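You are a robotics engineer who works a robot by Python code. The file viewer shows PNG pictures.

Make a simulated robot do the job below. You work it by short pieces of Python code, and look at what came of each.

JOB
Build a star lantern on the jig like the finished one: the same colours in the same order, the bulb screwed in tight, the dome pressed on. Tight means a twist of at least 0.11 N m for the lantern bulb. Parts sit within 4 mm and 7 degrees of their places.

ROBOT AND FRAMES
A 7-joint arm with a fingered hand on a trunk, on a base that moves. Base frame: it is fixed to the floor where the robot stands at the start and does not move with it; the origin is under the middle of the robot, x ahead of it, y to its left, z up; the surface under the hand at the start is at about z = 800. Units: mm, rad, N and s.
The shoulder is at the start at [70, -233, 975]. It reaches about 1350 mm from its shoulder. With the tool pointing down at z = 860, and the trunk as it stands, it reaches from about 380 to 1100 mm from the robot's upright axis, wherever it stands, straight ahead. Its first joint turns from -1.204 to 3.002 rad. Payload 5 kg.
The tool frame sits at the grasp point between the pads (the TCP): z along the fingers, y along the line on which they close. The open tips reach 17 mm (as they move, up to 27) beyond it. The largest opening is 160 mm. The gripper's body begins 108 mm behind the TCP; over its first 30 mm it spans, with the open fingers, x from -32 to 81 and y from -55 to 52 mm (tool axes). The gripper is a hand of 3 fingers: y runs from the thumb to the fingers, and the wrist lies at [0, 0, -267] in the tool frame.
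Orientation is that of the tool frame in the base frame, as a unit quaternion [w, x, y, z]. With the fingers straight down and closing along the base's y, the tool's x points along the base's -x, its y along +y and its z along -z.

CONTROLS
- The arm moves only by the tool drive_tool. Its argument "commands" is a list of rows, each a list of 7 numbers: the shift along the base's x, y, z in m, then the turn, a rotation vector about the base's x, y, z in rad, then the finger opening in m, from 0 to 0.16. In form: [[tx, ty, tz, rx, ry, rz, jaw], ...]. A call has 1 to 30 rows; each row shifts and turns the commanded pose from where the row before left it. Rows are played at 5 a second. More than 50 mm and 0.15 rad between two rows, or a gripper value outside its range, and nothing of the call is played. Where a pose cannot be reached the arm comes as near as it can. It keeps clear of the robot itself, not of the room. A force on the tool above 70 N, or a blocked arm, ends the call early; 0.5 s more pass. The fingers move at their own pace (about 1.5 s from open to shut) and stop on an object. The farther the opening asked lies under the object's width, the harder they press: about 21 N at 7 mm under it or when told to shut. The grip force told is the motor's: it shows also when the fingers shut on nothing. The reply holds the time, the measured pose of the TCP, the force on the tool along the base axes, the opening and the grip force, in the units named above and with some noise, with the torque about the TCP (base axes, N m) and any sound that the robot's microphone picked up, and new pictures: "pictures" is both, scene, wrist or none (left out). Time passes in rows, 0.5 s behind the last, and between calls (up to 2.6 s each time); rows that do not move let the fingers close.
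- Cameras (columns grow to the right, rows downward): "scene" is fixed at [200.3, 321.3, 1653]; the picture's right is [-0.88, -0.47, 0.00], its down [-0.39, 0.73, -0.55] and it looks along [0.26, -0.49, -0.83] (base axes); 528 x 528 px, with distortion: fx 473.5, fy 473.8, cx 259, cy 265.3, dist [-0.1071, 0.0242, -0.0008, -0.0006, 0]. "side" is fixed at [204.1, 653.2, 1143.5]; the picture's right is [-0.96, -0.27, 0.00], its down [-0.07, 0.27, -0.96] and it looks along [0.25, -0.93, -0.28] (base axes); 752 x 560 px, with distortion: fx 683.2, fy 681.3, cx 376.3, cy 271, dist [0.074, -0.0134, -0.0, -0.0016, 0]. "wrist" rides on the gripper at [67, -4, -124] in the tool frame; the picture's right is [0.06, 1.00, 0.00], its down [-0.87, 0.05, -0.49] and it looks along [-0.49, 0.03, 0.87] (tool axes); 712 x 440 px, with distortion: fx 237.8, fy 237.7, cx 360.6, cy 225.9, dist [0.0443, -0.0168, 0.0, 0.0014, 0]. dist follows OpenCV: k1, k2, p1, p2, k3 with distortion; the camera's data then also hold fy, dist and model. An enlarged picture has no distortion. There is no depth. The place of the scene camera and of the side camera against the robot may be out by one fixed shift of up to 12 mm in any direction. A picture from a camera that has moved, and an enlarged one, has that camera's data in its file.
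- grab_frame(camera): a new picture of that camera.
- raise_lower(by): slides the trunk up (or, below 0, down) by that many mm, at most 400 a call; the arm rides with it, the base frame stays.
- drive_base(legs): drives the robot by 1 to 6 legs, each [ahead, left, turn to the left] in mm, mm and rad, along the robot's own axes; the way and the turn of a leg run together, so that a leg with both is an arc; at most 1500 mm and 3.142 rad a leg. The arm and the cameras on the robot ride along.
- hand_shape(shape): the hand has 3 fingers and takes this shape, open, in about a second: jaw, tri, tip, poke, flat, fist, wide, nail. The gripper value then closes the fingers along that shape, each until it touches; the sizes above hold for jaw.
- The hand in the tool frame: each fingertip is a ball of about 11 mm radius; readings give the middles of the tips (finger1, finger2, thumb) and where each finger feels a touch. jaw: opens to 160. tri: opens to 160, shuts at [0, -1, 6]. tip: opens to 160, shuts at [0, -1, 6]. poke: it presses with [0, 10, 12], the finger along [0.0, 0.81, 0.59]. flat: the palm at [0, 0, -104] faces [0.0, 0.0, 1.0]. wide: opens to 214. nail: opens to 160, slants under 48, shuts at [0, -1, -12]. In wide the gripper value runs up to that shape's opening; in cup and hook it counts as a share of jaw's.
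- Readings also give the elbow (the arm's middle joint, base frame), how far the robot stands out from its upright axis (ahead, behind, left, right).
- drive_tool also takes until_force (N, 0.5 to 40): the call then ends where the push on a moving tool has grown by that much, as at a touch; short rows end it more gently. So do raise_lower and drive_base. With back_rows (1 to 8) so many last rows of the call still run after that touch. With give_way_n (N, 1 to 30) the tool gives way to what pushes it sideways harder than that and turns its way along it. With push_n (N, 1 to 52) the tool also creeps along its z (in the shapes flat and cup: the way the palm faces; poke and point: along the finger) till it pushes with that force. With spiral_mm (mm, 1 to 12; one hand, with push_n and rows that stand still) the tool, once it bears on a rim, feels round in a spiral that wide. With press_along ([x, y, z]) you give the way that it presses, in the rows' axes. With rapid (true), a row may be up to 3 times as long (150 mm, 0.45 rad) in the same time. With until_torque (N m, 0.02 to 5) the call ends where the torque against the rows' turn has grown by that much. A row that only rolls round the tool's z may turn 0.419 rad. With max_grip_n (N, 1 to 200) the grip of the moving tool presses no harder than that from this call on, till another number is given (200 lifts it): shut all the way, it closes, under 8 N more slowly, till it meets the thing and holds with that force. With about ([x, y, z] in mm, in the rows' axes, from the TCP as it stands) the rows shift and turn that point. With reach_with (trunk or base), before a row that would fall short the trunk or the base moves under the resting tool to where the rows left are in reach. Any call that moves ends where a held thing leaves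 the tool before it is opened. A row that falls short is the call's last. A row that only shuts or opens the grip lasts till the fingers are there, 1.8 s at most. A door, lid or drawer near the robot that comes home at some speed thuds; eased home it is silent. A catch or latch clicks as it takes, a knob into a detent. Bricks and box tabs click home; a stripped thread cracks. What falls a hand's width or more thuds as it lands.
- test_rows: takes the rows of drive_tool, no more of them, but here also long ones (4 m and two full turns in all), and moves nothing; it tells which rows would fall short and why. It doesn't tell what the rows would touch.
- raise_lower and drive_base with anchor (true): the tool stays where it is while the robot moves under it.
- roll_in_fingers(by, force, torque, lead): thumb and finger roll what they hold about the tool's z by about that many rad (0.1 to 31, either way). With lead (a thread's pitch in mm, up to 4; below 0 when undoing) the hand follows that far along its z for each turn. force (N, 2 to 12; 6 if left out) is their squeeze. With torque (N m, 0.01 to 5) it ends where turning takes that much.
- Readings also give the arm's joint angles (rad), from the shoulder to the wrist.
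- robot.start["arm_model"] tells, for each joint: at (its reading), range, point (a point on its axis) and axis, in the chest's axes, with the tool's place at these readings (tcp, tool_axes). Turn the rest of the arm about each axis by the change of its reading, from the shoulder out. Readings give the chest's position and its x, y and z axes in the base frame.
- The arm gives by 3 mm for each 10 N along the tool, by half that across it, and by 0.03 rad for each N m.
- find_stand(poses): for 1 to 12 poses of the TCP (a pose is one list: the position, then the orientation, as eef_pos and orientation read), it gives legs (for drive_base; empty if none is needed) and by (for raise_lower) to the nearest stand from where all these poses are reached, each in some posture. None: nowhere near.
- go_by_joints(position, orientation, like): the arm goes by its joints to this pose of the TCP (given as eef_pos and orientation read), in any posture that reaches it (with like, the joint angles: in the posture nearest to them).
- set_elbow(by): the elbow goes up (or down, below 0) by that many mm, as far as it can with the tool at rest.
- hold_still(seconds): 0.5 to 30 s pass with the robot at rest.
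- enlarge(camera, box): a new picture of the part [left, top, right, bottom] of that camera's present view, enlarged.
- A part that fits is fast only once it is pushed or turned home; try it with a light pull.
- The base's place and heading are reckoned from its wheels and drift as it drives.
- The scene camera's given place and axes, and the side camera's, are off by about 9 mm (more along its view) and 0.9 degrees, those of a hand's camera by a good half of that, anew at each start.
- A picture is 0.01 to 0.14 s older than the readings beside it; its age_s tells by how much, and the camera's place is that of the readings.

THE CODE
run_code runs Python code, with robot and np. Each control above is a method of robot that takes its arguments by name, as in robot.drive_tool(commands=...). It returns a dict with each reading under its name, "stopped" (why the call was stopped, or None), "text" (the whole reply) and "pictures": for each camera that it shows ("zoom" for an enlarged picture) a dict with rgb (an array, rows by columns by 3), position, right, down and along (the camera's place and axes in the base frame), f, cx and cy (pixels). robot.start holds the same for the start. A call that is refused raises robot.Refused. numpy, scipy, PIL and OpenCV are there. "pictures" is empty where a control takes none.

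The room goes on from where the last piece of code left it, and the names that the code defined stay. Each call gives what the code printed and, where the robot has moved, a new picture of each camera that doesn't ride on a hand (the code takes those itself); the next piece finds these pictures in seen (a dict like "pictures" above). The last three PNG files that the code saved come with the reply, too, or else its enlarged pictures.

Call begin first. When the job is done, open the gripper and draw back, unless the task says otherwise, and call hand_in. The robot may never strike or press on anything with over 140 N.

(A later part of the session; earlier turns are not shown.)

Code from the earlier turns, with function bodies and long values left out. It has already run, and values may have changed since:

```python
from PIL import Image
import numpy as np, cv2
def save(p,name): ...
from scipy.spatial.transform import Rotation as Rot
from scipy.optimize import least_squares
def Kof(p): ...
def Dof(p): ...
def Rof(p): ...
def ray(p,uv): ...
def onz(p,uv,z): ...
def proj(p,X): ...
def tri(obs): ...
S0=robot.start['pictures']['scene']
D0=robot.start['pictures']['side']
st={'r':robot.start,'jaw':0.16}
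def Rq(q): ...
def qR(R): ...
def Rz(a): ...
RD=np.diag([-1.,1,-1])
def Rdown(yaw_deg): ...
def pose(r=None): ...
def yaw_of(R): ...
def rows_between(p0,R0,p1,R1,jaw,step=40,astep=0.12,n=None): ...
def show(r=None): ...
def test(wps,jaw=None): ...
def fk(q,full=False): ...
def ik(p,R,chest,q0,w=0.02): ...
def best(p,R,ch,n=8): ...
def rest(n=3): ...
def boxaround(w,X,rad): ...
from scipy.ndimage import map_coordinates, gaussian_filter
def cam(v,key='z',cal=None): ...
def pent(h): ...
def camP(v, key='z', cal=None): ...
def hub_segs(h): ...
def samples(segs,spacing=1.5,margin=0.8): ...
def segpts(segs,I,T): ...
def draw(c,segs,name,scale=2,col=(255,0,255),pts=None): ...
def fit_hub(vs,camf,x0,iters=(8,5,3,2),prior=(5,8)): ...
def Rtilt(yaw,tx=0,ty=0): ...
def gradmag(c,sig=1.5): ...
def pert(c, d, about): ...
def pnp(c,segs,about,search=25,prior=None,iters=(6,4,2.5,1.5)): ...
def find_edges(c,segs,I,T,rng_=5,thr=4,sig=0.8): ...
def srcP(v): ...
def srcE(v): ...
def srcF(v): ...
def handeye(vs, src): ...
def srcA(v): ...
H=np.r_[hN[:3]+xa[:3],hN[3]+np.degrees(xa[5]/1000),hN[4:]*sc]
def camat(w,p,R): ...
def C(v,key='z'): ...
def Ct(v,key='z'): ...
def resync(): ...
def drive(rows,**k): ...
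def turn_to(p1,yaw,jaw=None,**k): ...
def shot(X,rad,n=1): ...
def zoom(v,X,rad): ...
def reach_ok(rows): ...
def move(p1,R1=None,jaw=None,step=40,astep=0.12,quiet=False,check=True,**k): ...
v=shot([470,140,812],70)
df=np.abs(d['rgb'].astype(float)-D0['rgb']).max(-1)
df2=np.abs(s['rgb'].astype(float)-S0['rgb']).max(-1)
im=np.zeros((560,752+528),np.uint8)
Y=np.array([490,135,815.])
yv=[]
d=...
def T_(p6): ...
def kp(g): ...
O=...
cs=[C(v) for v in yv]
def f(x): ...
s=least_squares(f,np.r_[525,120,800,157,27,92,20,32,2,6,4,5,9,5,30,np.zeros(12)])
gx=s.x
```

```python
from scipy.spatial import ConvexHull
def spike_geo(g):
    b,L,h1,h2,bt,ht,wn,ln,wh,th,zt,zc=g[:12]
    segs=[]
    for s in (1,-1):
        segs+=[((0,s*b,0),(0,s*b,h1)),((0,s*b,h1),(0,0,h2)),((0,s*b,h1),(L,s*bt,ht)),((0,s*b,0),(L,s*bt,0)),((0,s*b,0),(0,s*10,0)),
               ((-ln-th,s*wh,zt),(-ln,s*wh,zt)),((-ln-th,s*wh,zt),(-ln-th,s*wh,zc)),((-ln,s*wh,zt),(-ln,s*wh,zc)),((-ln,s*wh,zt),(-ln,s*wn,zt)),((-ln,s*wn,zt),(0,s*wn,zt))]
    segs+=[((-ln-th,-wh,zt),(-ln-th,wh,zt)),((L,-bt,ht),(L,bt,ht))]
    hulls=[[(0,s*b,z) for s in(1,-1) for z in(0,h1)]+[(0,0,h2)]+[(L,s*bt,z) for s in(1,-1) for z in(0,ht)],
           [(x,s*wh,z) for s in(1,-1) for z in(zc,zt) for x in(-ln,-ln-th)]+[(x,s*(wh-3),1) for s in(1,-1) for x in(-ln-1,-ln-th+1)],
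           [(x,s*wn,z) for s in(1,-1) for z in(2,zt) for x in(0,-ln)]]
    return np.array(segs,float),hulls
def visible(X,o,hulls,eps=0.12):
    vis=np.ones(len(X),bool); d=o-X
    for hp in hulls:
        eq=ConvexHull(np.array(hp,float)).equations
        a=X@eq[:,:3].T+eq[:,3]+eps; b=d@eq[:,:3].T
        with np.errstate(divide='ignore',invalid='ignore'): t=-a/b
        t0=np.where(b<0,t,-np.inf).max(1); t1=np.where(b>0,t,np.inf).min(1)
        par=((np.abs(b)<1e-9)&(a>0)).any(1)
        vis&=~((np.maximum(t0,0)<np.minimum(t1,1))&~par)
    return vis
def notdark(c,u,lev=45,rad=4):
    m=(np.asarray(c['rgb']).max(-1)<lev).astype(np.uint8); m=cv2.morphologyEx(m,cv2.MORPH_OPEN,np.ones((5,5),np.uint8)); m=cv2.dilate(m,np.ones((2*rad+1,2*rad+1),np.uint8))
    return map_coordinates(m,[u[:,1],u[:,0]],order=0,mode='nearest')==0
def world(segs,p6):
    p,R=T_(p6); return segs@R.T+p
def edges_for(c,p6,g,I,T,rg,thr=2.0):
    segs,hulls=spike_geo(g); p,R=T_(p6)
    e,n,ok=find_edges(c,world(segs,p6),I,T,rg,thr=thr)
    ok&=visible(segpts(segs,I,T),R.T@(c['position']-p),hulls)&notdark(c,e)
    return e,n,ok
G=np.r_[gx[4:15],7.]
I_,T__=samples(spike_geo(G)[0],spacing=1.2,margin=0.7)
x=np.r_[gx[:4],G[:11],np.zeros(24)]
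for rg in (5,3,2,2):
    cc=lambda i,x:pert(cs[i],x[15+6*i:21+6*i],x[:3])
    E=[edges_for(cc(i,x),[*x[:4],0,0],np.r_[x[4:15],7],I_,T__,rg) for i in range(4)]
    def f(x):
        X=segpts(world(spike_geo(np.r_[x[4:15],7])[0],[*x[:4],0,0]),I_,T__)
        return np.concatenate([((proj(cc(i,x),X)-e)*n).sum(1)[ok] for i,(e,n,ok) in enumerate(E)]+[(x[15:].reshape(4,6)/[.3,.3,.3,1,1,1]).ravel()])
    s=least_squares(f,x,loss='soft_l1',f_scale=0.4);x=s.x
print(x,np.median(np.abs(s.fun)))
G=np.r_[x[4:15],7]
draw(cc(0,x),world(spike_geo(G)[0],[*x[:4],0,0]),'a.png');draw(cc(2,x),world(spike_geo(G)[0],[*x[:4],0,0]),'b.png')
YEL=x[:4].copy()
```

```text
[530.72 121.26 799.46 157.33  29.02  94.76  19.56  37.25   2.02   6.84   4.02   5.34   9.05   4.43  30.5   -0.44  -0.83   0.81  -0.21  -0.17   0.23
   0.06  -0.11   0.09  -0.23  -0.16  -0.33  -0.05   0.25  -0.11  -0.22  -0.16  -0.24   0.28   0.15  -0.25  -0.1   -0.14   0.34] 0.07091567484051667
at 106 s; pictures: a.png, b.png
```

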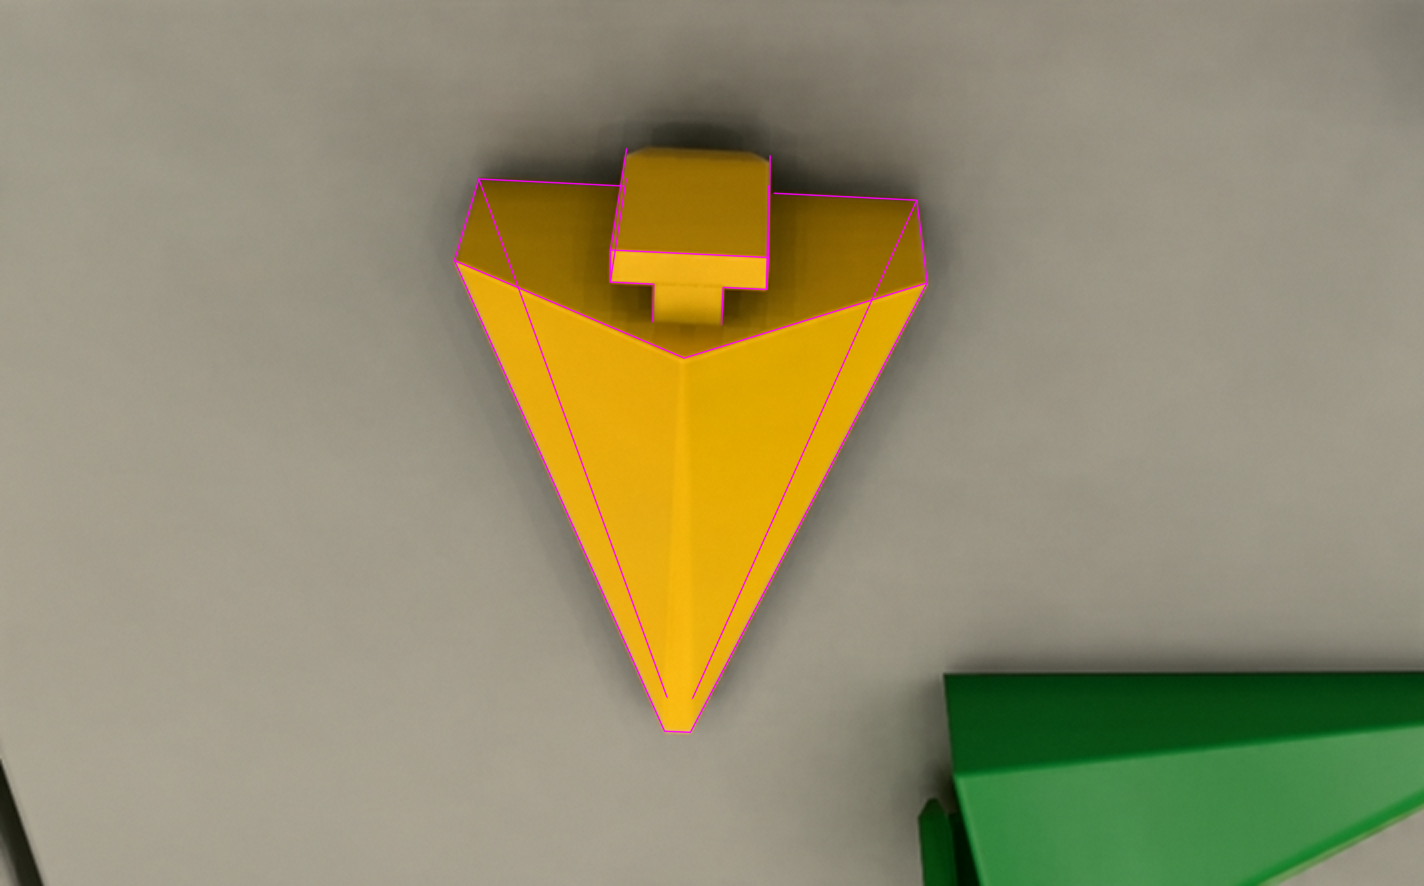

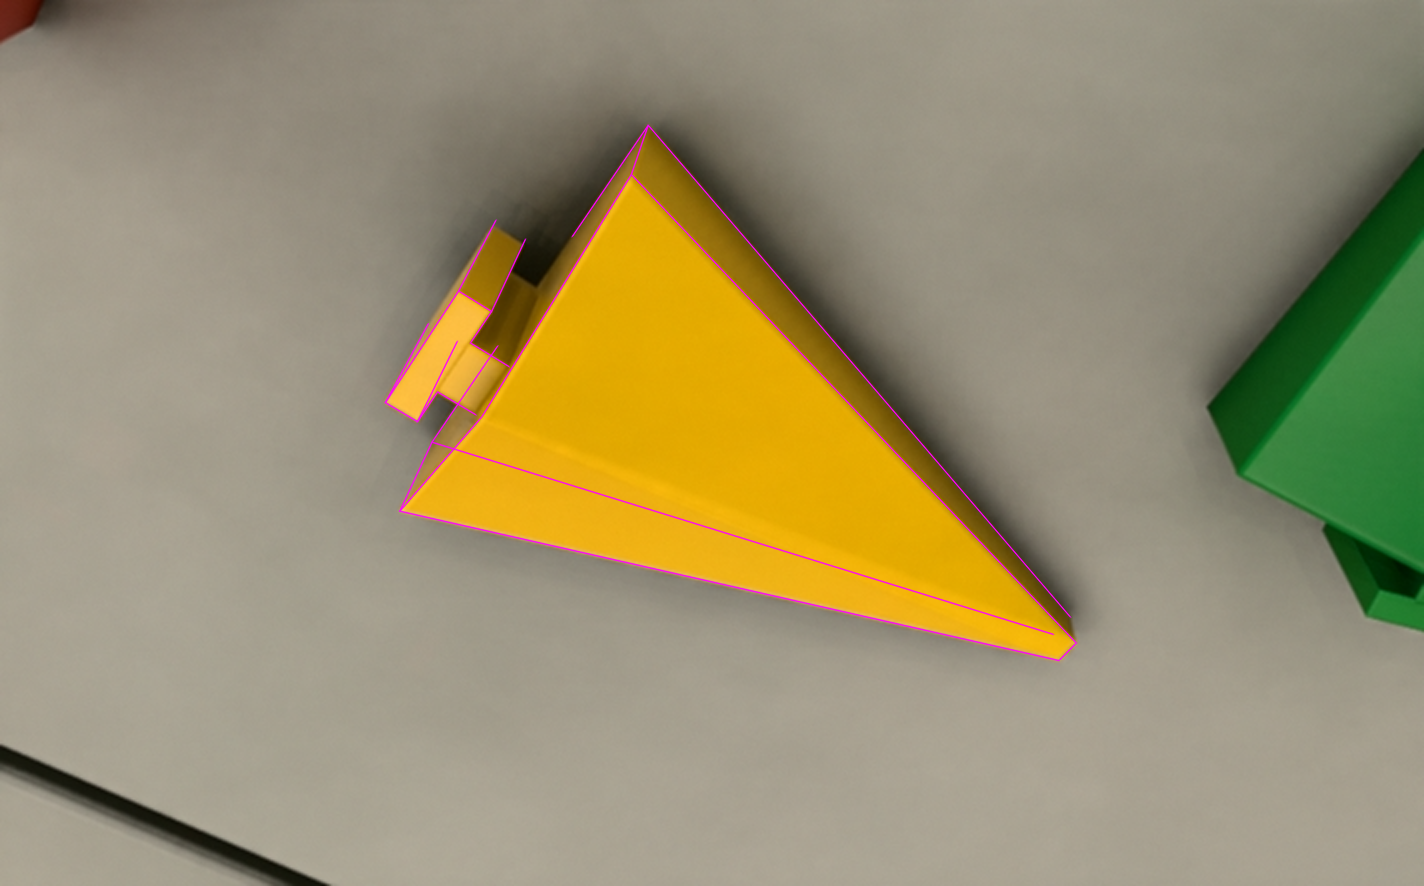

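```python
turn_to([510,130,890],157.3)
def grip(j,n=2,**k):
    r=drive([[0,0,0,0,0,0,j]]*n,**k); return r
for j in (0.09,0.07,0.06,0.05,0.04,0.03):
    r=grip(j,3); print(j,r['finger_gap'],r['fingertips'])
r=grip(0.045,3); print(r['text'])
cD=proj(D0,st['cp'])[0];print(cD)
z=robot.enlarge(camera='side',box=[int(cD[0]-110),int(cD[1]-130),int(cD[0]+110),int(cD[1]+40)])['pictures']['zoom'];save(z,'a.png')
save(robot.grab_frame(camera='wrist')['pictures']['wrist'],'b.png')
```

```text
t 107.8 pos [512.  130.4 890.9] yaw 157.2 z [0.001, 0.006, -1.0] F [-0.1, 0.1, 0.5] T [-0.03, 0.0, 0.0] gap 160.1 grip 0.1 stop None q [1.468, 0.045, -2.098, 1.88, -1.087, -0.26, -0.944]
0.09 90.7 [[14.6, 54.8, 7.3], [-15.6, 54.6, 7.0], [0.1, -56.8, 4.5]]
0.07 69.1 [[14.4, 44.9, 6.2], [-15.6, 45.2, 5.7], [0.2, -45.6, 4.6]]
0.06 59.8 [[14.9, 39.1, 6.0], [-15.0, 39.5, 5.5], [0.2, -41.6, 4.9]]
0.05 50.3 [[14.8, 35.8, 7.5], [-15.0, 35.5, 6.9], [-0.1, -37.0, 3.6]]
0.04 38.7 [[14.7, 30.2, 6.8], [-15.0, 29.8, 6.3], [-0.3, -32.4, 4.5]]
0.03 30.0 [[15.2, 24.5, 5.2], [-14.7, 25.4, 4.5], [-0.5, -25.4, 4.7]]
t: 117.5
eef_pos: [512.3, 130.3, 890.9]
orientation: [-0.001, 0.981, -0.196, 0.001]
force: [-0.2, 0.1, -0.6]
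mean force: [-0.1, 0.07, -0.04]
torque: [0.02, 0.01, 0.01]
finger_gap: 45.4
grip_force: 0.0
shape: jaw
fingertips: [[14.9, 33.3, 5.4], [-15.0, 32.8, 5.2], [-0.4, -35.6, 4.6]]
joint angles: [1.468, 0.044, -2.1, 1.88, -1.087, -0.258, -0.948]
elbow: [628.1, -222.0, 1451.4]
joints allow a turn about the tool's z of: [4.014, -2.269]
trunk travel left (down, up): [-918.0, 22.0]
robot x, y, heading: [0.2, 3.3, -0.002]
stands out: [717.0, 280.0, 280.0, 322.0]
chest position: [6.3, -2.2, 1527.9]
chest axes: [[1.0, 0.0, -0.0046], [0.0, 1.0, 0.0014], [0.0046, -0.0014, 1.0]]
[206.83 356.3 ]
at 118 s; pictures: scene, side, a.png, b.png
```

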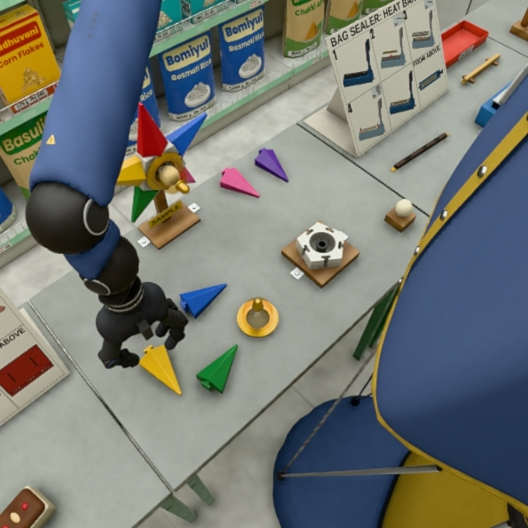

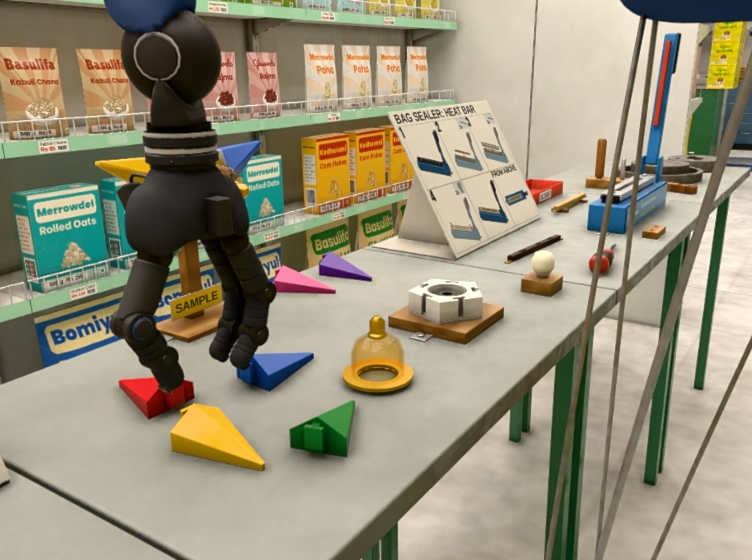

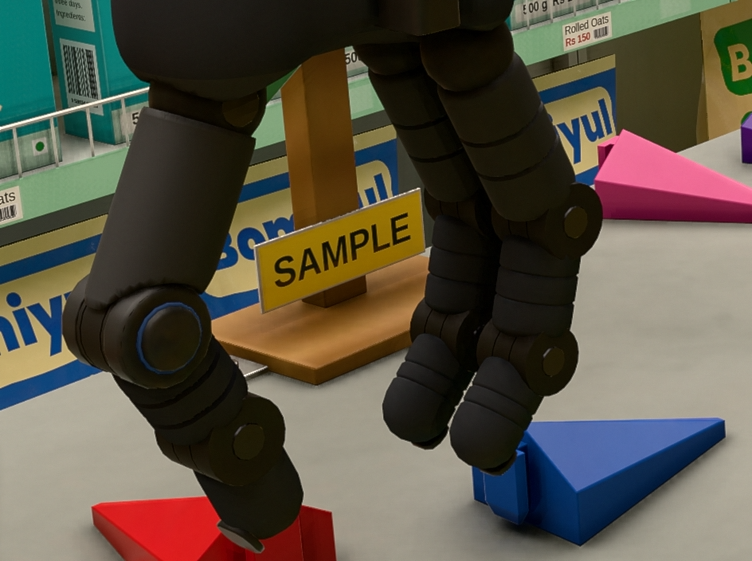

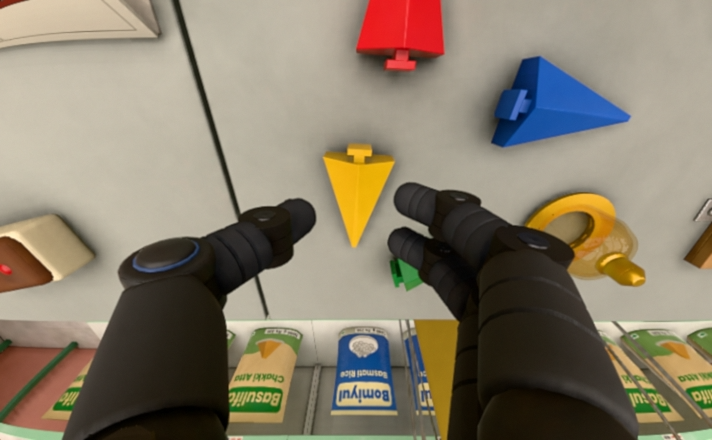

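```python
def fit_spike(c,p6,free=(0,1,3),iters=(8,5,3,2,2),prior=None,name=None):
    p6=np.array(p6,float); segs=spike_geo(G)[0]; free=list(free); p00=p6.copy()
    for rg in iters:
        e,n,ok=edges_for(c,p6,G,I_,T__,rg)
        def f(x):
            q=p6.copy();q[free]=x
            return np.r_[((proj(c,segpts(world(segs,q),I_,T__))-e)*n).sum(1)[ok],(x-p00[free])*0.02]
        s=least_squares(f,p6[free],loss='soft_l1',f_scale=0.4);p6[free]=s.x
    if name: draw(c,world(segs,p6),name,scale=1.5)
    print('spike',p6,'n',ok.sum(),'med %.2f'%np.median(np.abs(s.fun)),'inl %.2f'%np.mean(np.abs(s.fun)<0.7))
    return p6
def meas():
    v=shot(None,0); return srcA(v)
def nudge(d,dyaw=0,n=None,**k):
    return move(st['cp']+np.array(d,float),Rz(np.radians(dyaw))@st['cR'],quiet=True,check=False,**k)
def down_until(dist,force=3,step=1.0,direc=(0,0,-1),**k):
    n=int(np.ceil(dist/step)); d=np.array(direc,float)*dist/n/1000
    rows=[[*map(float,d),0,0,0,st['jaw']]]*n
    for i in range(0,n,30):
        r=drive(rows[i:i+30],until_force=force,**k)
        if r['stopped']: break
    show(); return r
GX=27
def grasp_pose(sp,z):
    a=np.radians(sp[3]); return np.array([sp[0]+GX*np.cos(a),sp[1]+GX*np.sin(a),z])
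sp=np.r_[YEL,0,0]
turn_to(grasp_pose(sp,850),sp[3],jaw=0.075)
v=shot(grasp_pose(sp,815),52)
sp=fit_spike(C(v),sp,free=(0,1,2,3),name='a.png')
err=grasp_pose(sp,850)-srcA(v)[0];print('err',err)
nudge([err[0],err[1],err[2]-25],step=10)
print(meas()[0])
r=down_until(12,3,0.8); print(r['text']); print(meas()[0])
```

```text
t 118.4 pos [506.9 132.9 850.2] yaw 157.3 z [-0.002, 0.002, -1.0] F [-0.1, -0.4, 0.2] T [0.0, 0.01, -0.02] gap 74.2 grip 0.1 stop None q [1.414, 0.031, -2.129, 1.826, -1.058, -0.291, -0.984]
spike [531.03 121.75 799.91 157.33   0.     0.  ] n 340 med 0.08 inl 1.00
err [-0.81 -0.35 -0.32]
[505.64 133.12 824.45]
t 123.1 pos [504.8 130.8 818.5] yaw 157.3 z [0.0, 0.002, -1.0] F [0.4, 0.1, 1.1] T [-0.02, 0.02, 0.01] gap 74.5 grip 0.1 stop stopped in row 11: the force on the tool changed by as much as was asked; the commanded pose now lies on the row's line, as far along as the tool got q [1.372, 0.026, -2.152, 1.782, -1.03, -0.314, -1.019]
t: 123.1
eef_pos: [504.8, 130.8, 818.5]
orientation: [-0.001, 0.98, -0.197, 0.0]
force: [0.4, 0.1, 1.1]
torque: [-0.02, 0.02, 0.01]
finger_gap: 74.5
grip_force: 0.1
shape: jaw
fingertips: [[15.3, 47.6, 5.7], [-14.9, 48.4, 5.8], [0.0, -48.7, 4.1]]
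joint angles: [1.372, 0.026, -2.152, 1.782, -1.03, -0.314, -1.019]
elbow: [618.6, -217.9, 1393.8]
joints allow a turn about the tool's z of: [4.189, -2.094]
trunk travel left (down, up): [-918.0, 22.0]
robot x, y, heading: [0.2, 3.3, -0.002]
stands out: [708.0, 280.0, 280.0, 321.0]
chest position: [6.2, -2.1, 1527.9]
chest axes: [[1.0, 0.0, -0.0045], [0.0, 1.0, 0.0013], [0.0045, -0.0013, 1.0]]
stopped in row 11: the force on the tool changed by as much as was asked; the commanded pose now lies on the row's line, as far along as the tool got
[505.5  131.06 818.51]
at 124 s; pictures: scene, side, a.png
```

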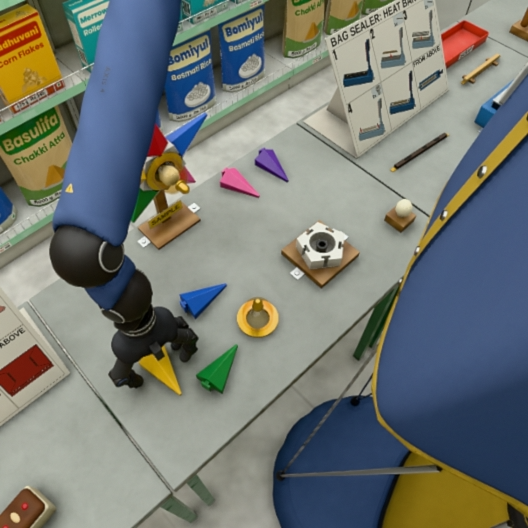

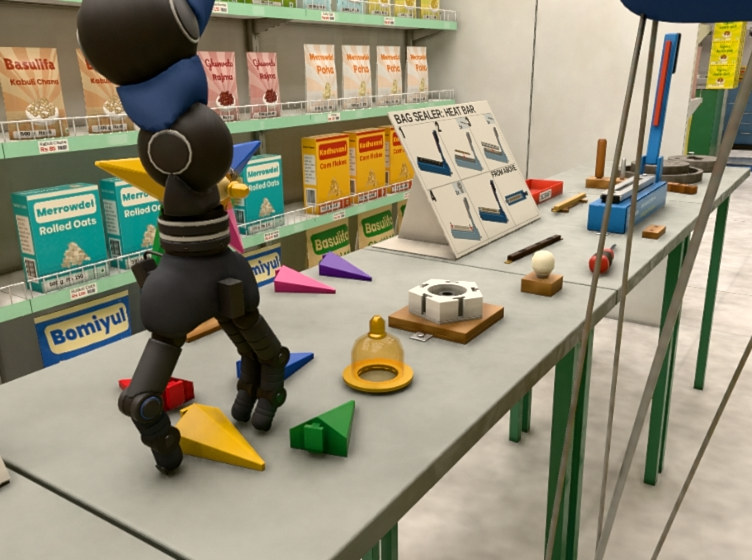

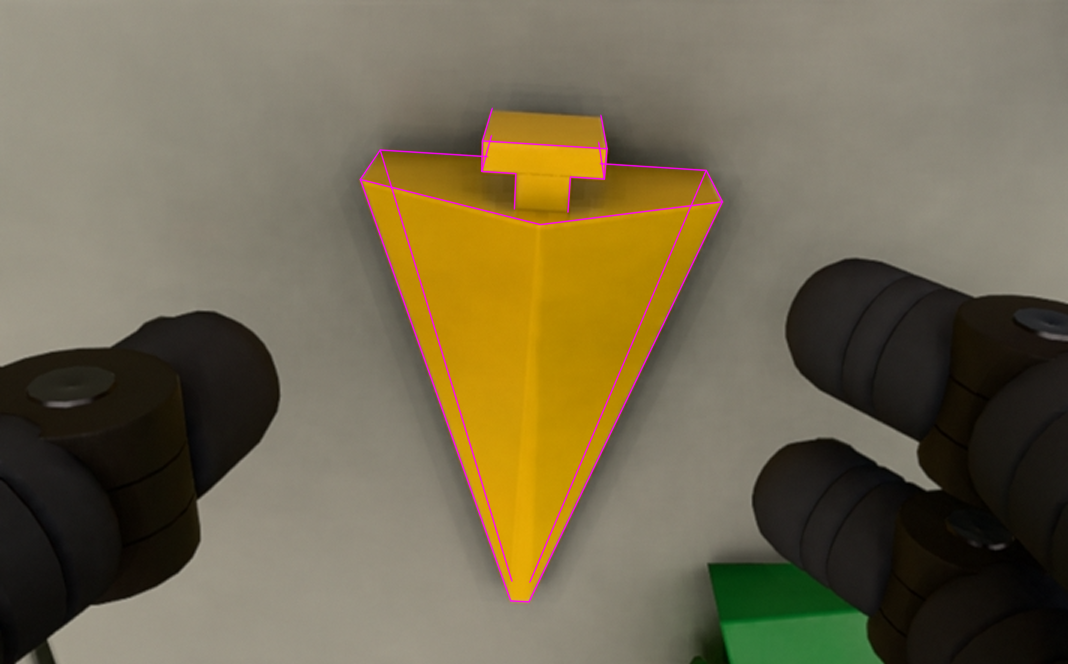

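```python
nudge([0,0,0.7])
grip(0.06,2); r=grip(0.0,6,max_grip_n=10); print(r['text'])
def inhand0(sp,p,R):
    ps,Rs=T_(sp); return R.T@(ps-p),R.T@Rs
def p6_of(p,R): return np.r_[p,Rot.from_matrix(R).as_euler('ZYX',degrees=True)]
# 'hand-level' frame: x toward the spike's tip, z up when the tool points down
def Ch(v,key='z'): return camat(v[key],np.zeros(3),RD)
v=shot(st['cp']+[0,0,-5],52)
ih=fit_spike(Ch(v),[-GX,0,-19.5,0,0,0],free=range(6),iters=(14,10,6,4,2,2),name='a.png')
```

```text
t: 127.5
eef_pos: [504.8, 130.7, 818.5]
orientation: [-0.001, 0.98, -0.197, 0.0]
force: [-0.1, -0.2, 0.9]
mean force: [0.1, 0.04, 0.54]
torque: [-0.01, 0.0, 0.0]
finger_gap: 38.0
grip_force: 10.3
shape: jaw
fingertips: [[15.5, 30.5, 6.4], [-14.6, 25.6, 6.4], [-0.6, -29.5, 4.1]]
touch: [[17.4, 24.1, 7.3], [-14.0, 17.4, 6.0], [4.7, -20.8, 4.7]]
joint angles: [1.372, 0.026, -2.152, 1.782, -1.031, -0.314, -1.019]
elbow: [618.6, -217.9, 1393.8]
joints allow a turn about the tool's z of: [4.189, -2.094]
trunk travel left (down, up): [-918.0, 22.0]
robot x, y, heading: [0.2, 3.3, -0.002]
stands out: [708.0, 280.0, 280.0, 321.0]
chest position: [6.2, -2.2, 1527.9]
chest axes: [[1.0, 0.0, -0.0045], [0.0, 1.0, 0.0013], [0.0045, -0.0013, 1.0]]
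spike [-28.85  -1.1  -21.11   5.14   1.55   1.48] n 148 med 0.14 inl 0.87
at 128 s; pictures: scene, side, a.png
```

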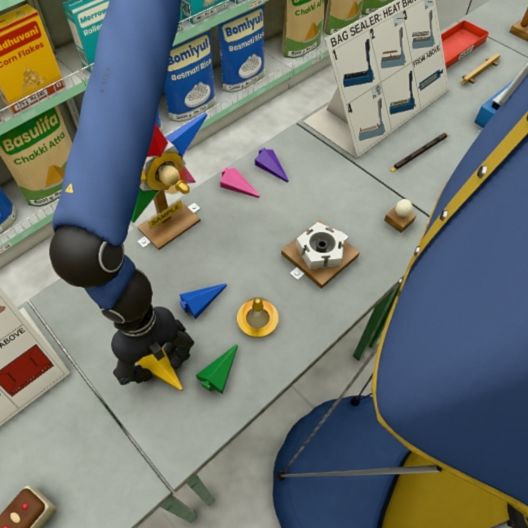

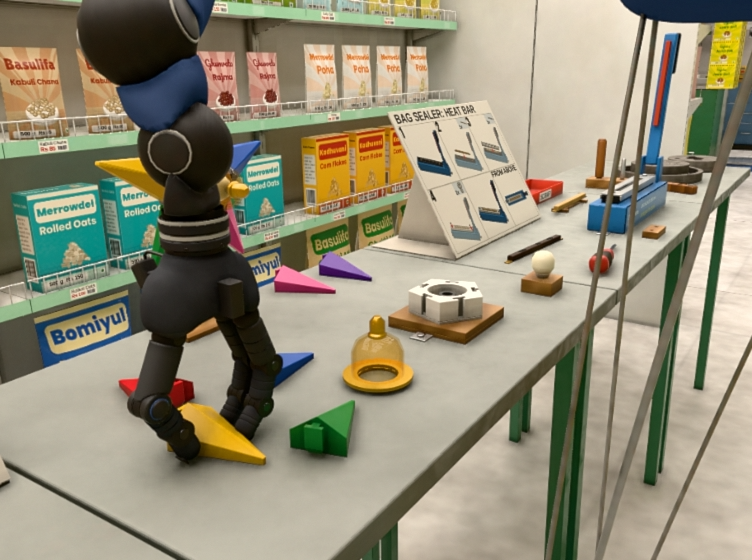

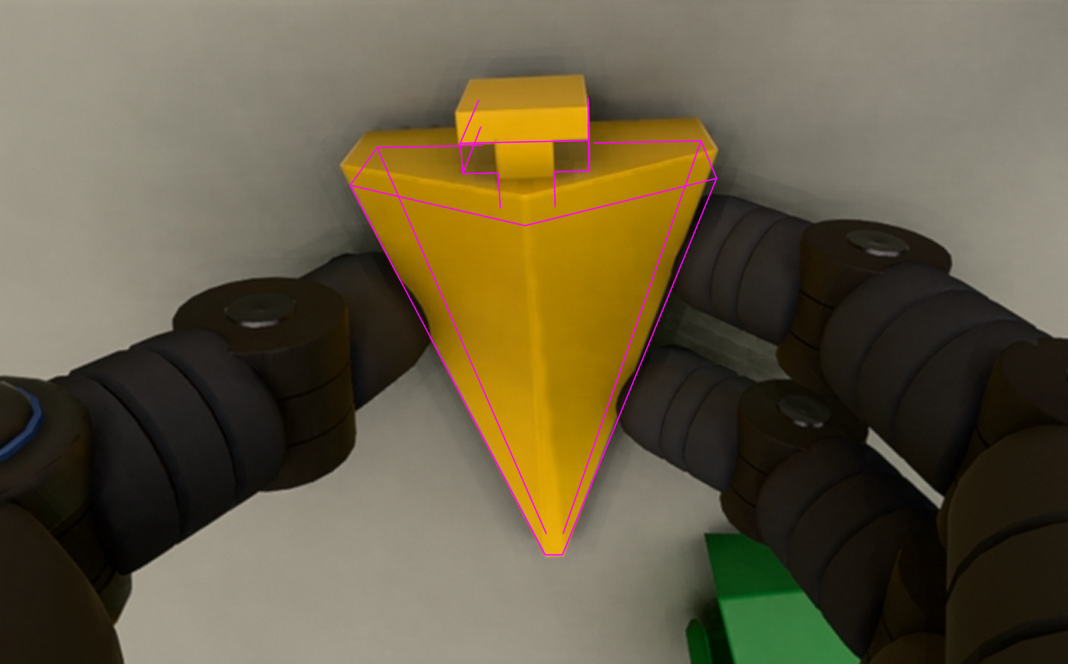

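```python
from scipy.ndimage import distance_transform_edt
def coarse_spike(c,p6,dx=10,dy=6,da=12):
    p6=np.array(p6,float); segs,hulls=spike_geo(G); p,R=T_(p6)
    X=segpts(segs,I_,T__); X=X[visible(X,R.T@(c['position']-p),hulls)]
    im=np.asarray(c['rgb'],float); g=np.minimum(gradmag(c,2.0),5)
    best=(-1,None); Rc=Rof(c)
    for a in np.arange(-da,da+.1,1.0):
        q=p6.copy();q[3]+=a; _,Rq_=T_(q); piv=np.array([20,0,0.]); Xa=(X-piv)@Rq_.T+p+R@piv
        for x in np.arange(-dx,dx+.1,0.7):
            ys=np.arange(-dy,dy+.1,0.7); sh=np.c_[np.full(len(ys),x),ys,np.zeros(len(ys))]@R.T
            Xc=(Xa[None]+sh[:,None]-c['position'])@Rc
            val=map_coordinates(g,[c['f']*Xc[...,1]/Xc[...,2]+c['cy'],c['f']*Xc[...,0]/Xc[...,2]+c['cx']],order=0,mode='constant').mean(1)
            j=val.argmax()
            if val[j]>best[0]:
                q2=q.copy();q2[:3]=p+R@piv-Rq_@piv+sh[j];best=(val[j],q2)
    return best[1]
def inhand(ih0,coarse=True,name=None,v=None):
    v=v or shot(st['cp']+st['cR']@[0,0,5],55)
    c=Ch(v); q=coarse_spike(c,ih0) if coarse else ih0
    return fit_spike(c,q,free=range(6),iters=(5,3,2,2),name=name)
ih=inhand([-GX,0,-19.5,0,0,0],v=v)
robot.hold_still(seconds=3)
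ih=inhand(ih,False)
nudge([0,0,15],step=4)
ih=inhand(ih,name='a.png'); print(st['r']['text'])
```

```text
spike [-32.72  -2.39 -19.35   5.79  -0.22  -0.41] n 276 med 0.13 inl 0.98
spike [-32.71  -2.42 -19.36   5.79  -0.22  -0.43] n 278 med 0.11 inl 0.99
spike [-32.78  -2.4  -19.37   5.78  -0.11  -0.39] n 282 med 0.10 inl 0.99
t: 133.1
eef_pos: [506.4, 131.7, 833.1]
orientation: [-0.001, 0.98, -0.197, 0.0]
force: [0.0, 0.1, 0.4]
mean force: [0.48, -0.06, -0.47]
torque: [-0.01, -0.01, 0.04]
finger_gap: 37.8
grip_force: 10.1
shape: jaw
fingertips: [[15.5, 30.5, 6.4], [-14.6, 25.6, 6.4], [-0.6, -29.5, 4.1]]
touch: [[17.4, 23.5, 6.1], [-13.6, 17.8, 5.8], [3.8, -21.3, 4.2]]
joint angles: [1.391, 0.031, -2.14, 1.803, -1.045, -0.305, -1.004]
elbow: [621.8, -218.2, 1406.1]
trunk travel left (down, up): [-918.0, 22.0]
robot x, y, heading: [0.2, 3.3, -0.002]
stands out: [710.0, 280.0, 280.0, 321.0]
chest position: [6.3, -2.1, 1527.9]
chest axes: [[1.0, 0.0, -0.0046], [0.0, 1.0, 0.0013], [0.0046, -0.0013, 1.0]]
at 133 s; pictures: scene, side, a.png
```

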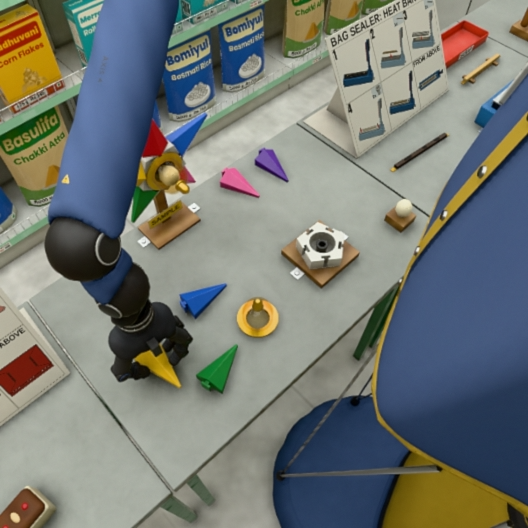

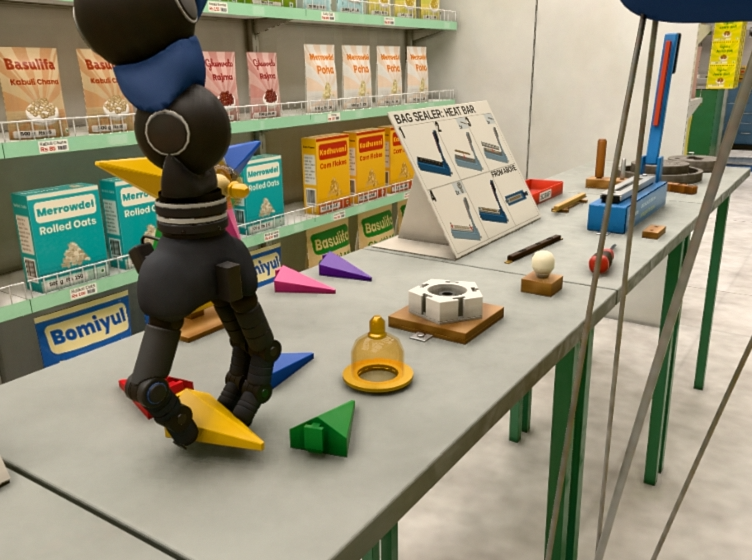

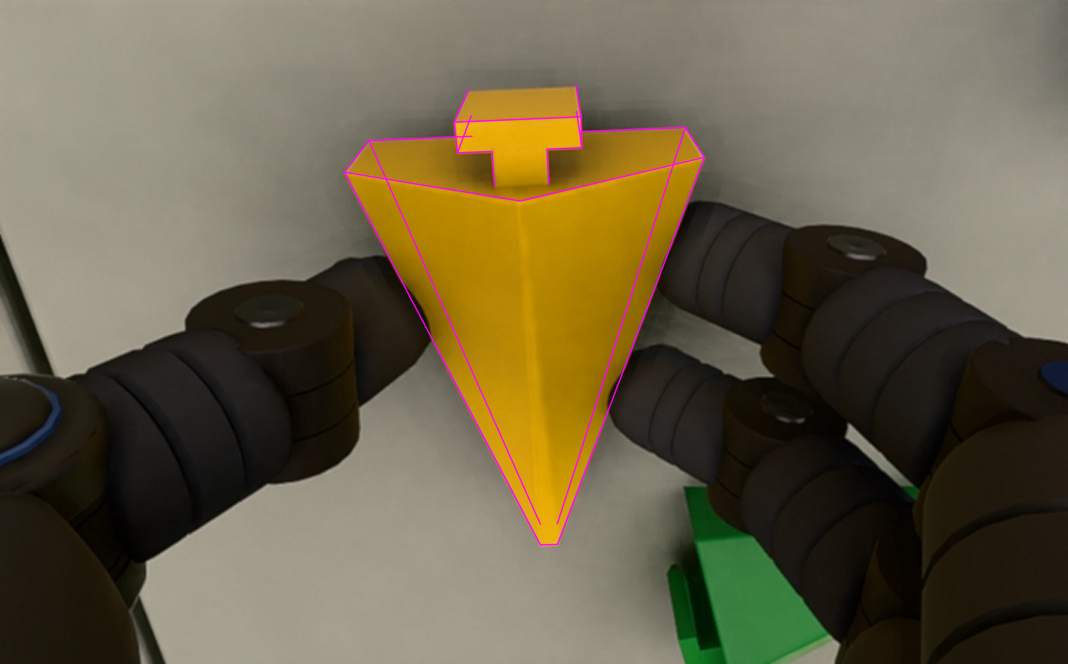

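```python
SLOT={'red':0,'yellow':1,'green':2,'pink':3,'blue':-1}
filled=set()
HL=np.r_[0,0,0,0,H[4:]]
hsegs=hub_segs(HL); hI,hT=samples(hsegs)
def slot_frame(k,hp=None,hR=None):
    if hp is None: hp,hR=H[:3],Rz(np.radians(H[3]))
    Rk=hR@Rz(np.radians(72*k)); return hp+Rk@[H[4],0,0],Rk     # origin: on the hub's face at top height
def tool_for(ih,ps,Rs):
    pi,Ri=T_(ih); Rh=Rs@Ri.T; return ps-Rh@pi,Rh@RD
def fit_hub_hand(v,ih=None,name=None):
    c=Ch(v); p,R=srcA(v); Rh=R@RD
    q=p6_of(Rh.T@(H[:3]-p),Rh.T@Rz(np.radians(H[3]))); q0=q.copy()
    use=np.array([not((i//9) in {k%5 for k in filled} and i%9>=2) for i in hI])
    for rg in (10,6,3,2,2):
        W=world(hsegs,q); e,n,ok=find_edges(c,W,hI,hT,rg); ok&=notdark(c,e)&use
        if ih is not None:
            ps,Rs=T_(ih); ok&=visible((segpts(W,hI,hT)-ps)@Rs,Rs.T@(c['position']-ps),spike_geo(G)[1],eps=-1.0)
        s=least_squares(lambda x:np.r_[((proj(c,segpts(world(hsegs,x),hI,hT))-e)*n).sum(1)[ok],(x-q0)*[.1,.1,.3,.5,3,3]],q,loss='soft_l1',f_scale=0.4);q=s.x
    print('hub d',q-q0,'n',ok.sum(),'med %.2f'%np.median(np.abs(s.fun)),'inl %.2f'%np.mean(np.abs(s.fun)<0.7))
    if name: draw(c,np.concatenate([world(hsegs,q)]+([world(spike_geo(G)[0],ih)] if ih is not None else [])),name,scale=1.5)
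    return q
def relpose(k,name=None):
    global ih
    ps,Rs=slot_frame(k)
    v=shot(ps+Rs@[-5,0,5],70)
    ih=fit_spike(Ch(v),ih,free=range(6),iters=(4,3,2,2))
    hq=fit_hub_hand(v,ih,name)
    sp_,sR=slot_frame(k,*T_(hq)); pi,Ri=T_(ih)
    rel=p6_of(sR.T@(pi-sp_),sR.T@Ri); print('REL',rel,'F',st['r'].get('mean force'))
    return rel
GAP=0.7
def correct(k,rel,z,gain=1.0,step=3):
    ps,Rs=slot_frame(k); pr,Rr=T_(rel)
    pa,Ra=tool_for(ih,ps+Rs@pr,Rs@Rr); pb,Rb=tool_for(ih,ps+Rs@[GAP,0,z],Rs)
    return move(st['cp']+(pb-pa)*gain,Rb@Ra.T@st['cR'],quiet=True,check=False,step=step,astep=0.03)
def carry(k,via=None,zc=930):
    ps,Rs=slot_frame(k); pt,Rt=tool_for(ih,ps+Rs@[GAP,0,8],Rs)
    yw=H[3]+72*k; y=yaw_of(Rt); y+=360*round((yw-y)/360)
    move([*st['cp'][:2],zc],step=20,quiet=True)
    for w in (via or []): turn_to([*w[:2],zc],w[2],step=30)
    turn_to([*pt[:2],zc],y,step=30)
    move(pt+[0,0,10],Rt,step=20,quiet=True); move(pt,Rt,step=5)
k=SLOT['yellow']; carry(k)
rel=relpose(k,'a.png')
```

```text
t 138.0 pos [ 392.  -185.3  930.6] yaw 47.6 z [0.004, 0.002, -1.0] F [-0.5, 0.7, -1.3] T [-0.05, 0.02, 0.01] gap 37.8 grip 10.5 stop None q [1.412, 0.681, -2.15, 2.386, -1.162, -0.574, 0.791]
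t 139.9 pos [ 393.1 -183.1  873.7] yaw 47.5 z [-0.002, 0.004, -1.0] F [0.0, 1.1, 0.0] T [0.02, -0.01, -0.03] gap 37.9 grip 9.7 stop None q [1.316, 0.682, -2.168, 2.285, -1.075, -0.634, 0.668]
spike [-33.19  -2.82 -18.96   5.77   0.67   0.49] n 265 med 0.14 inl 0.89
hub d [ 0.07  0.39 -0.29 -0.01  0.03  0.03] n 150 med 0.06 inl 0.99
REL [2.18 0.99 7.06 0.18 0.5  0.65] F [0.09, -0.33, 0.82]
at 140 s; pictures: scene, side, a.png
```

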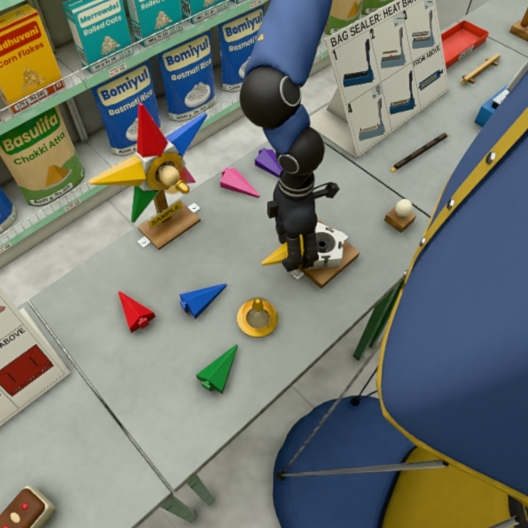

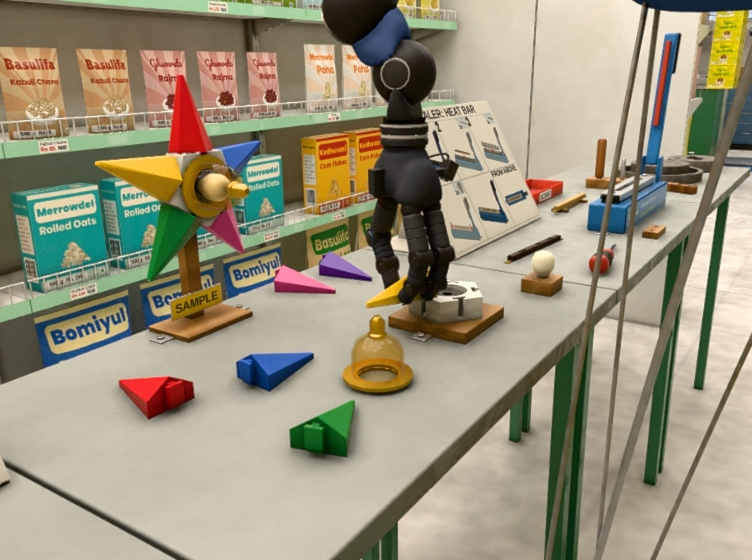

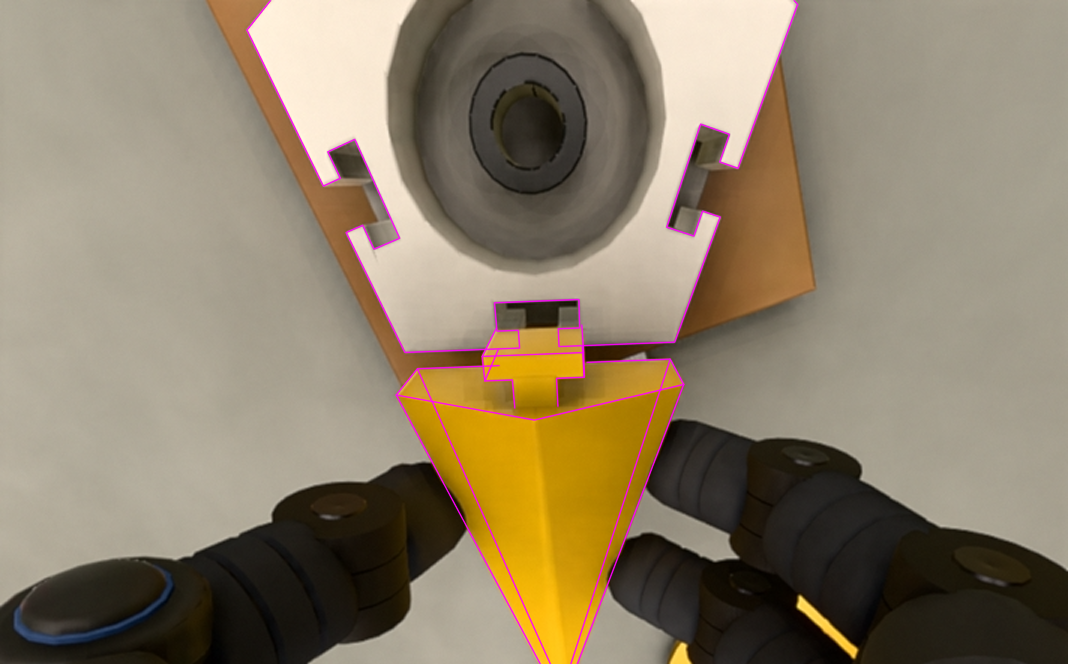

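```python
def relpose(k,name=None,name2=None):
    global ih
    ps,Rs=slot_frame(k)
    v=shot(ps+Rs@[-22,0,0],62)
    p,R=srcA(v); pi,Ri=T_(ih)
    v2=zoom(v,p+R@RD@(pi+Ri@[28,0,12]),54)
    ih=fit_spike(Ch(v2),ih,free=range(6),iters=(5,3,2,2),name=name2)
    hq=fit_hub_hand(v,ih,name)
    sp_,sR=slot_frame(k,*T_(hq)); pi,Ri=T_(ih)
    rel=p6_of(sR.T@(pi-sp_),sR.T@Ri); print('REL',rel,'F',st['r'].get('mean force'))
    return rel
rel=relpose(k)
for i in range(3):
    correct(k,rel,2.5); rel=relpose(k,'a.png','b.png')
    if abs(rel[0]-GAP)<0.25 and abs(rel[1])<0.3: break
```

```text
spike [-33.19  -2.75 -18.93   5.76   0.61   0.63] n 289 med 0.12 inl 0.87
hub d [ 0.13  0.4  -0.22 -0.02  0.07  0.03] n 170 med 0.07 inl 0.98
REL [2.07 0.99 7.07 0.16 0.42 0.75] F [0.04, 0.18, 0.03]
spike [-33.2   -2.77 -18.92   5.77   0.6    0.53] n 295 med 0.12 inl 0.86
hub d [-0.3  -0.12 -0.2  -0.01 -0.02  0.03] n 158 med 0.07 inl 0.98
REL [ 0.68 -0.65  2.59 -0.33  0.01  0.55] F [0.05, 0.1, 0.06]
spike [-33.21  -2.77 -18.91   5.76   0.61   0.53] n 295 med 0.12 inl 0.86
hub d [ 0.01  0.43  0.16 -0.05 -0.01  0.02] n 168 med 0.06 inl 0.98
REL [ 0.76 -0.58  2.81 -0.   -0.21 -0.31] F [-0.26, -0.08, -0.24]
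spike [-33.21  -2.76 -18.93   5.75   0.6    0.56] n 298 med 0.11 inl 0.88
hub d [ 0.01  0.29 -0.12  0.07  0.05  0.07] n 170 med 0.07 inl 0.98
REL [ 0.71  0.64  2.62 -0.01  0.21  0.05] F [-0.15, 0.38, 0.21]
at 144 s; pictures: scene, side, b.png, a.png
```

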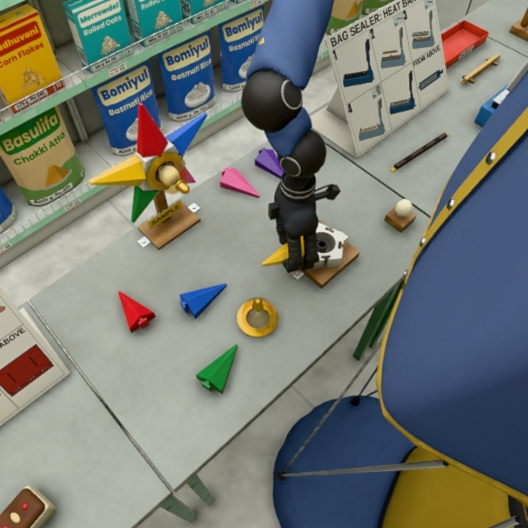

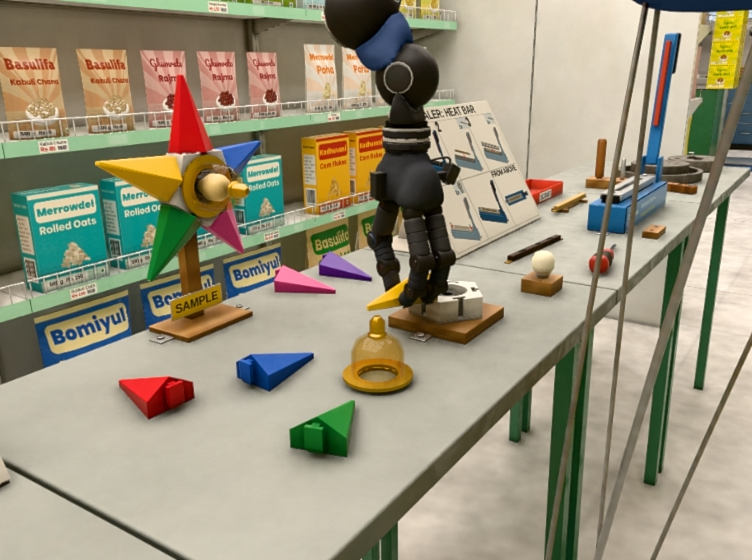

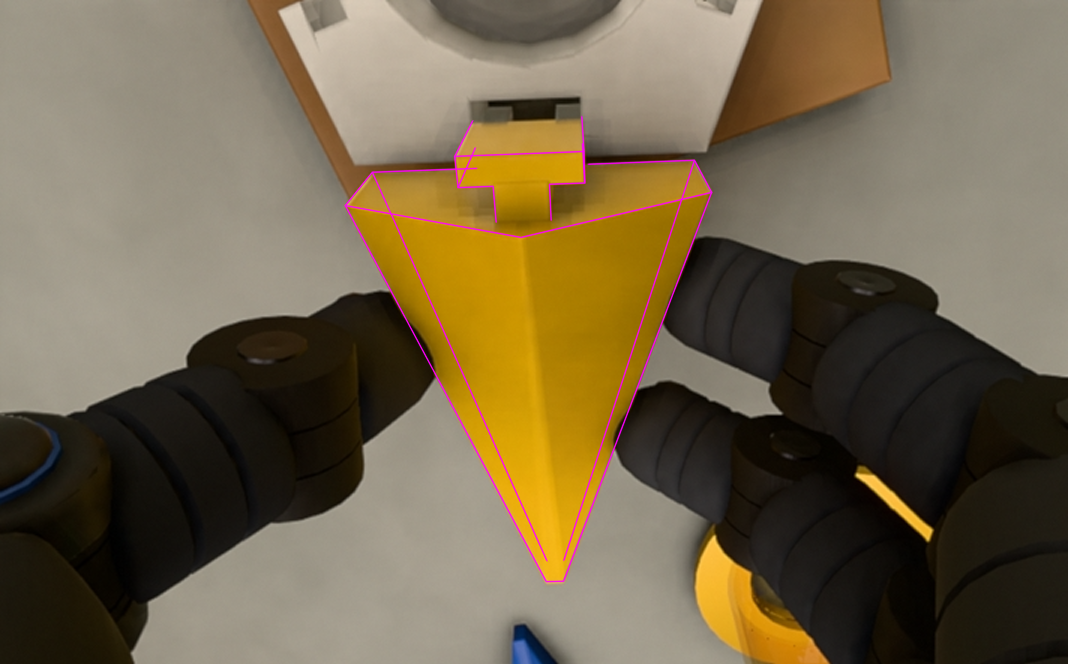

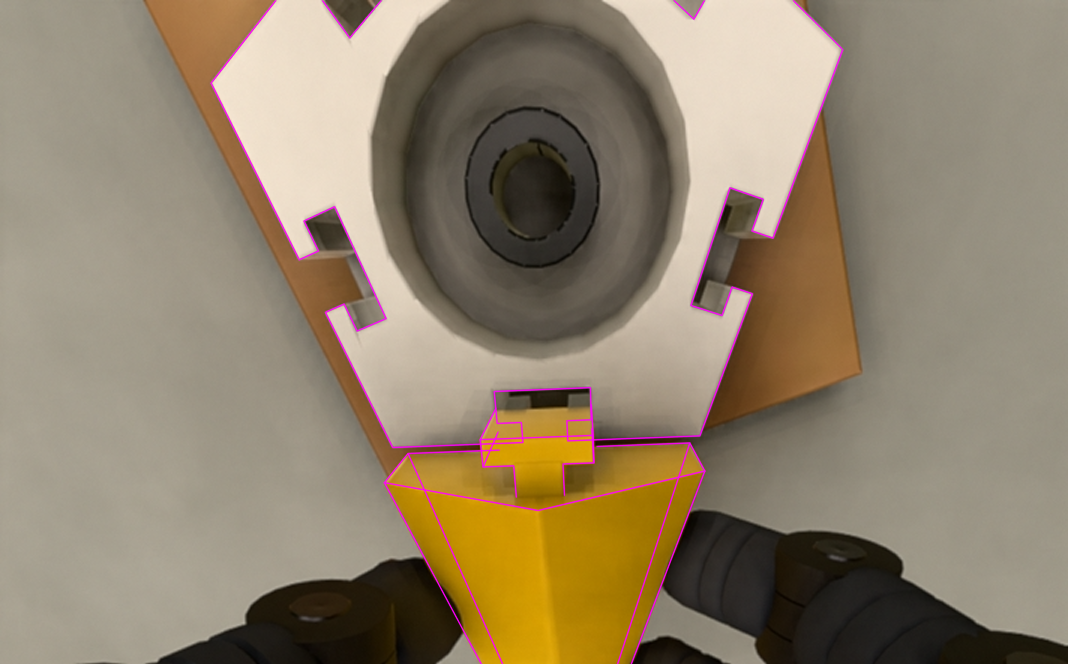

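```python
ps,Rs=slot_frame(k)
nudge(Rs@[0,-0.4,0])
r=down_until(10,3,1.0)
rel=relpose(k,'a.png')
```

```text
t 147.0 pos [ 393.6 -186.1  857.9] yaw 47.5 z [0.011, 0.0, -1.0] F [0.2, -0.3, -0.1] T [0.03, 0.03, 0.02] gap 37.7 grip 10.0 stop None q [1.292, 0.682, -2.169, 2.26, -1.059, -0.661, 0.646]
spike [-33.18  -2.58 -19.13   5.71   0.48   0.83] n 271 med 0.14 inl 0.91
hub d [-0.15 -0.02  0.21  0.04 -0.03  0.01] n 155 med 0.08 inl 0.98
REL [ 1.02 -0.84 -7.71 -0.07  0.11  0.31] F [-0.32, -0.09, -0.3]
at 148 s; pictures: scene, side, a.png
```

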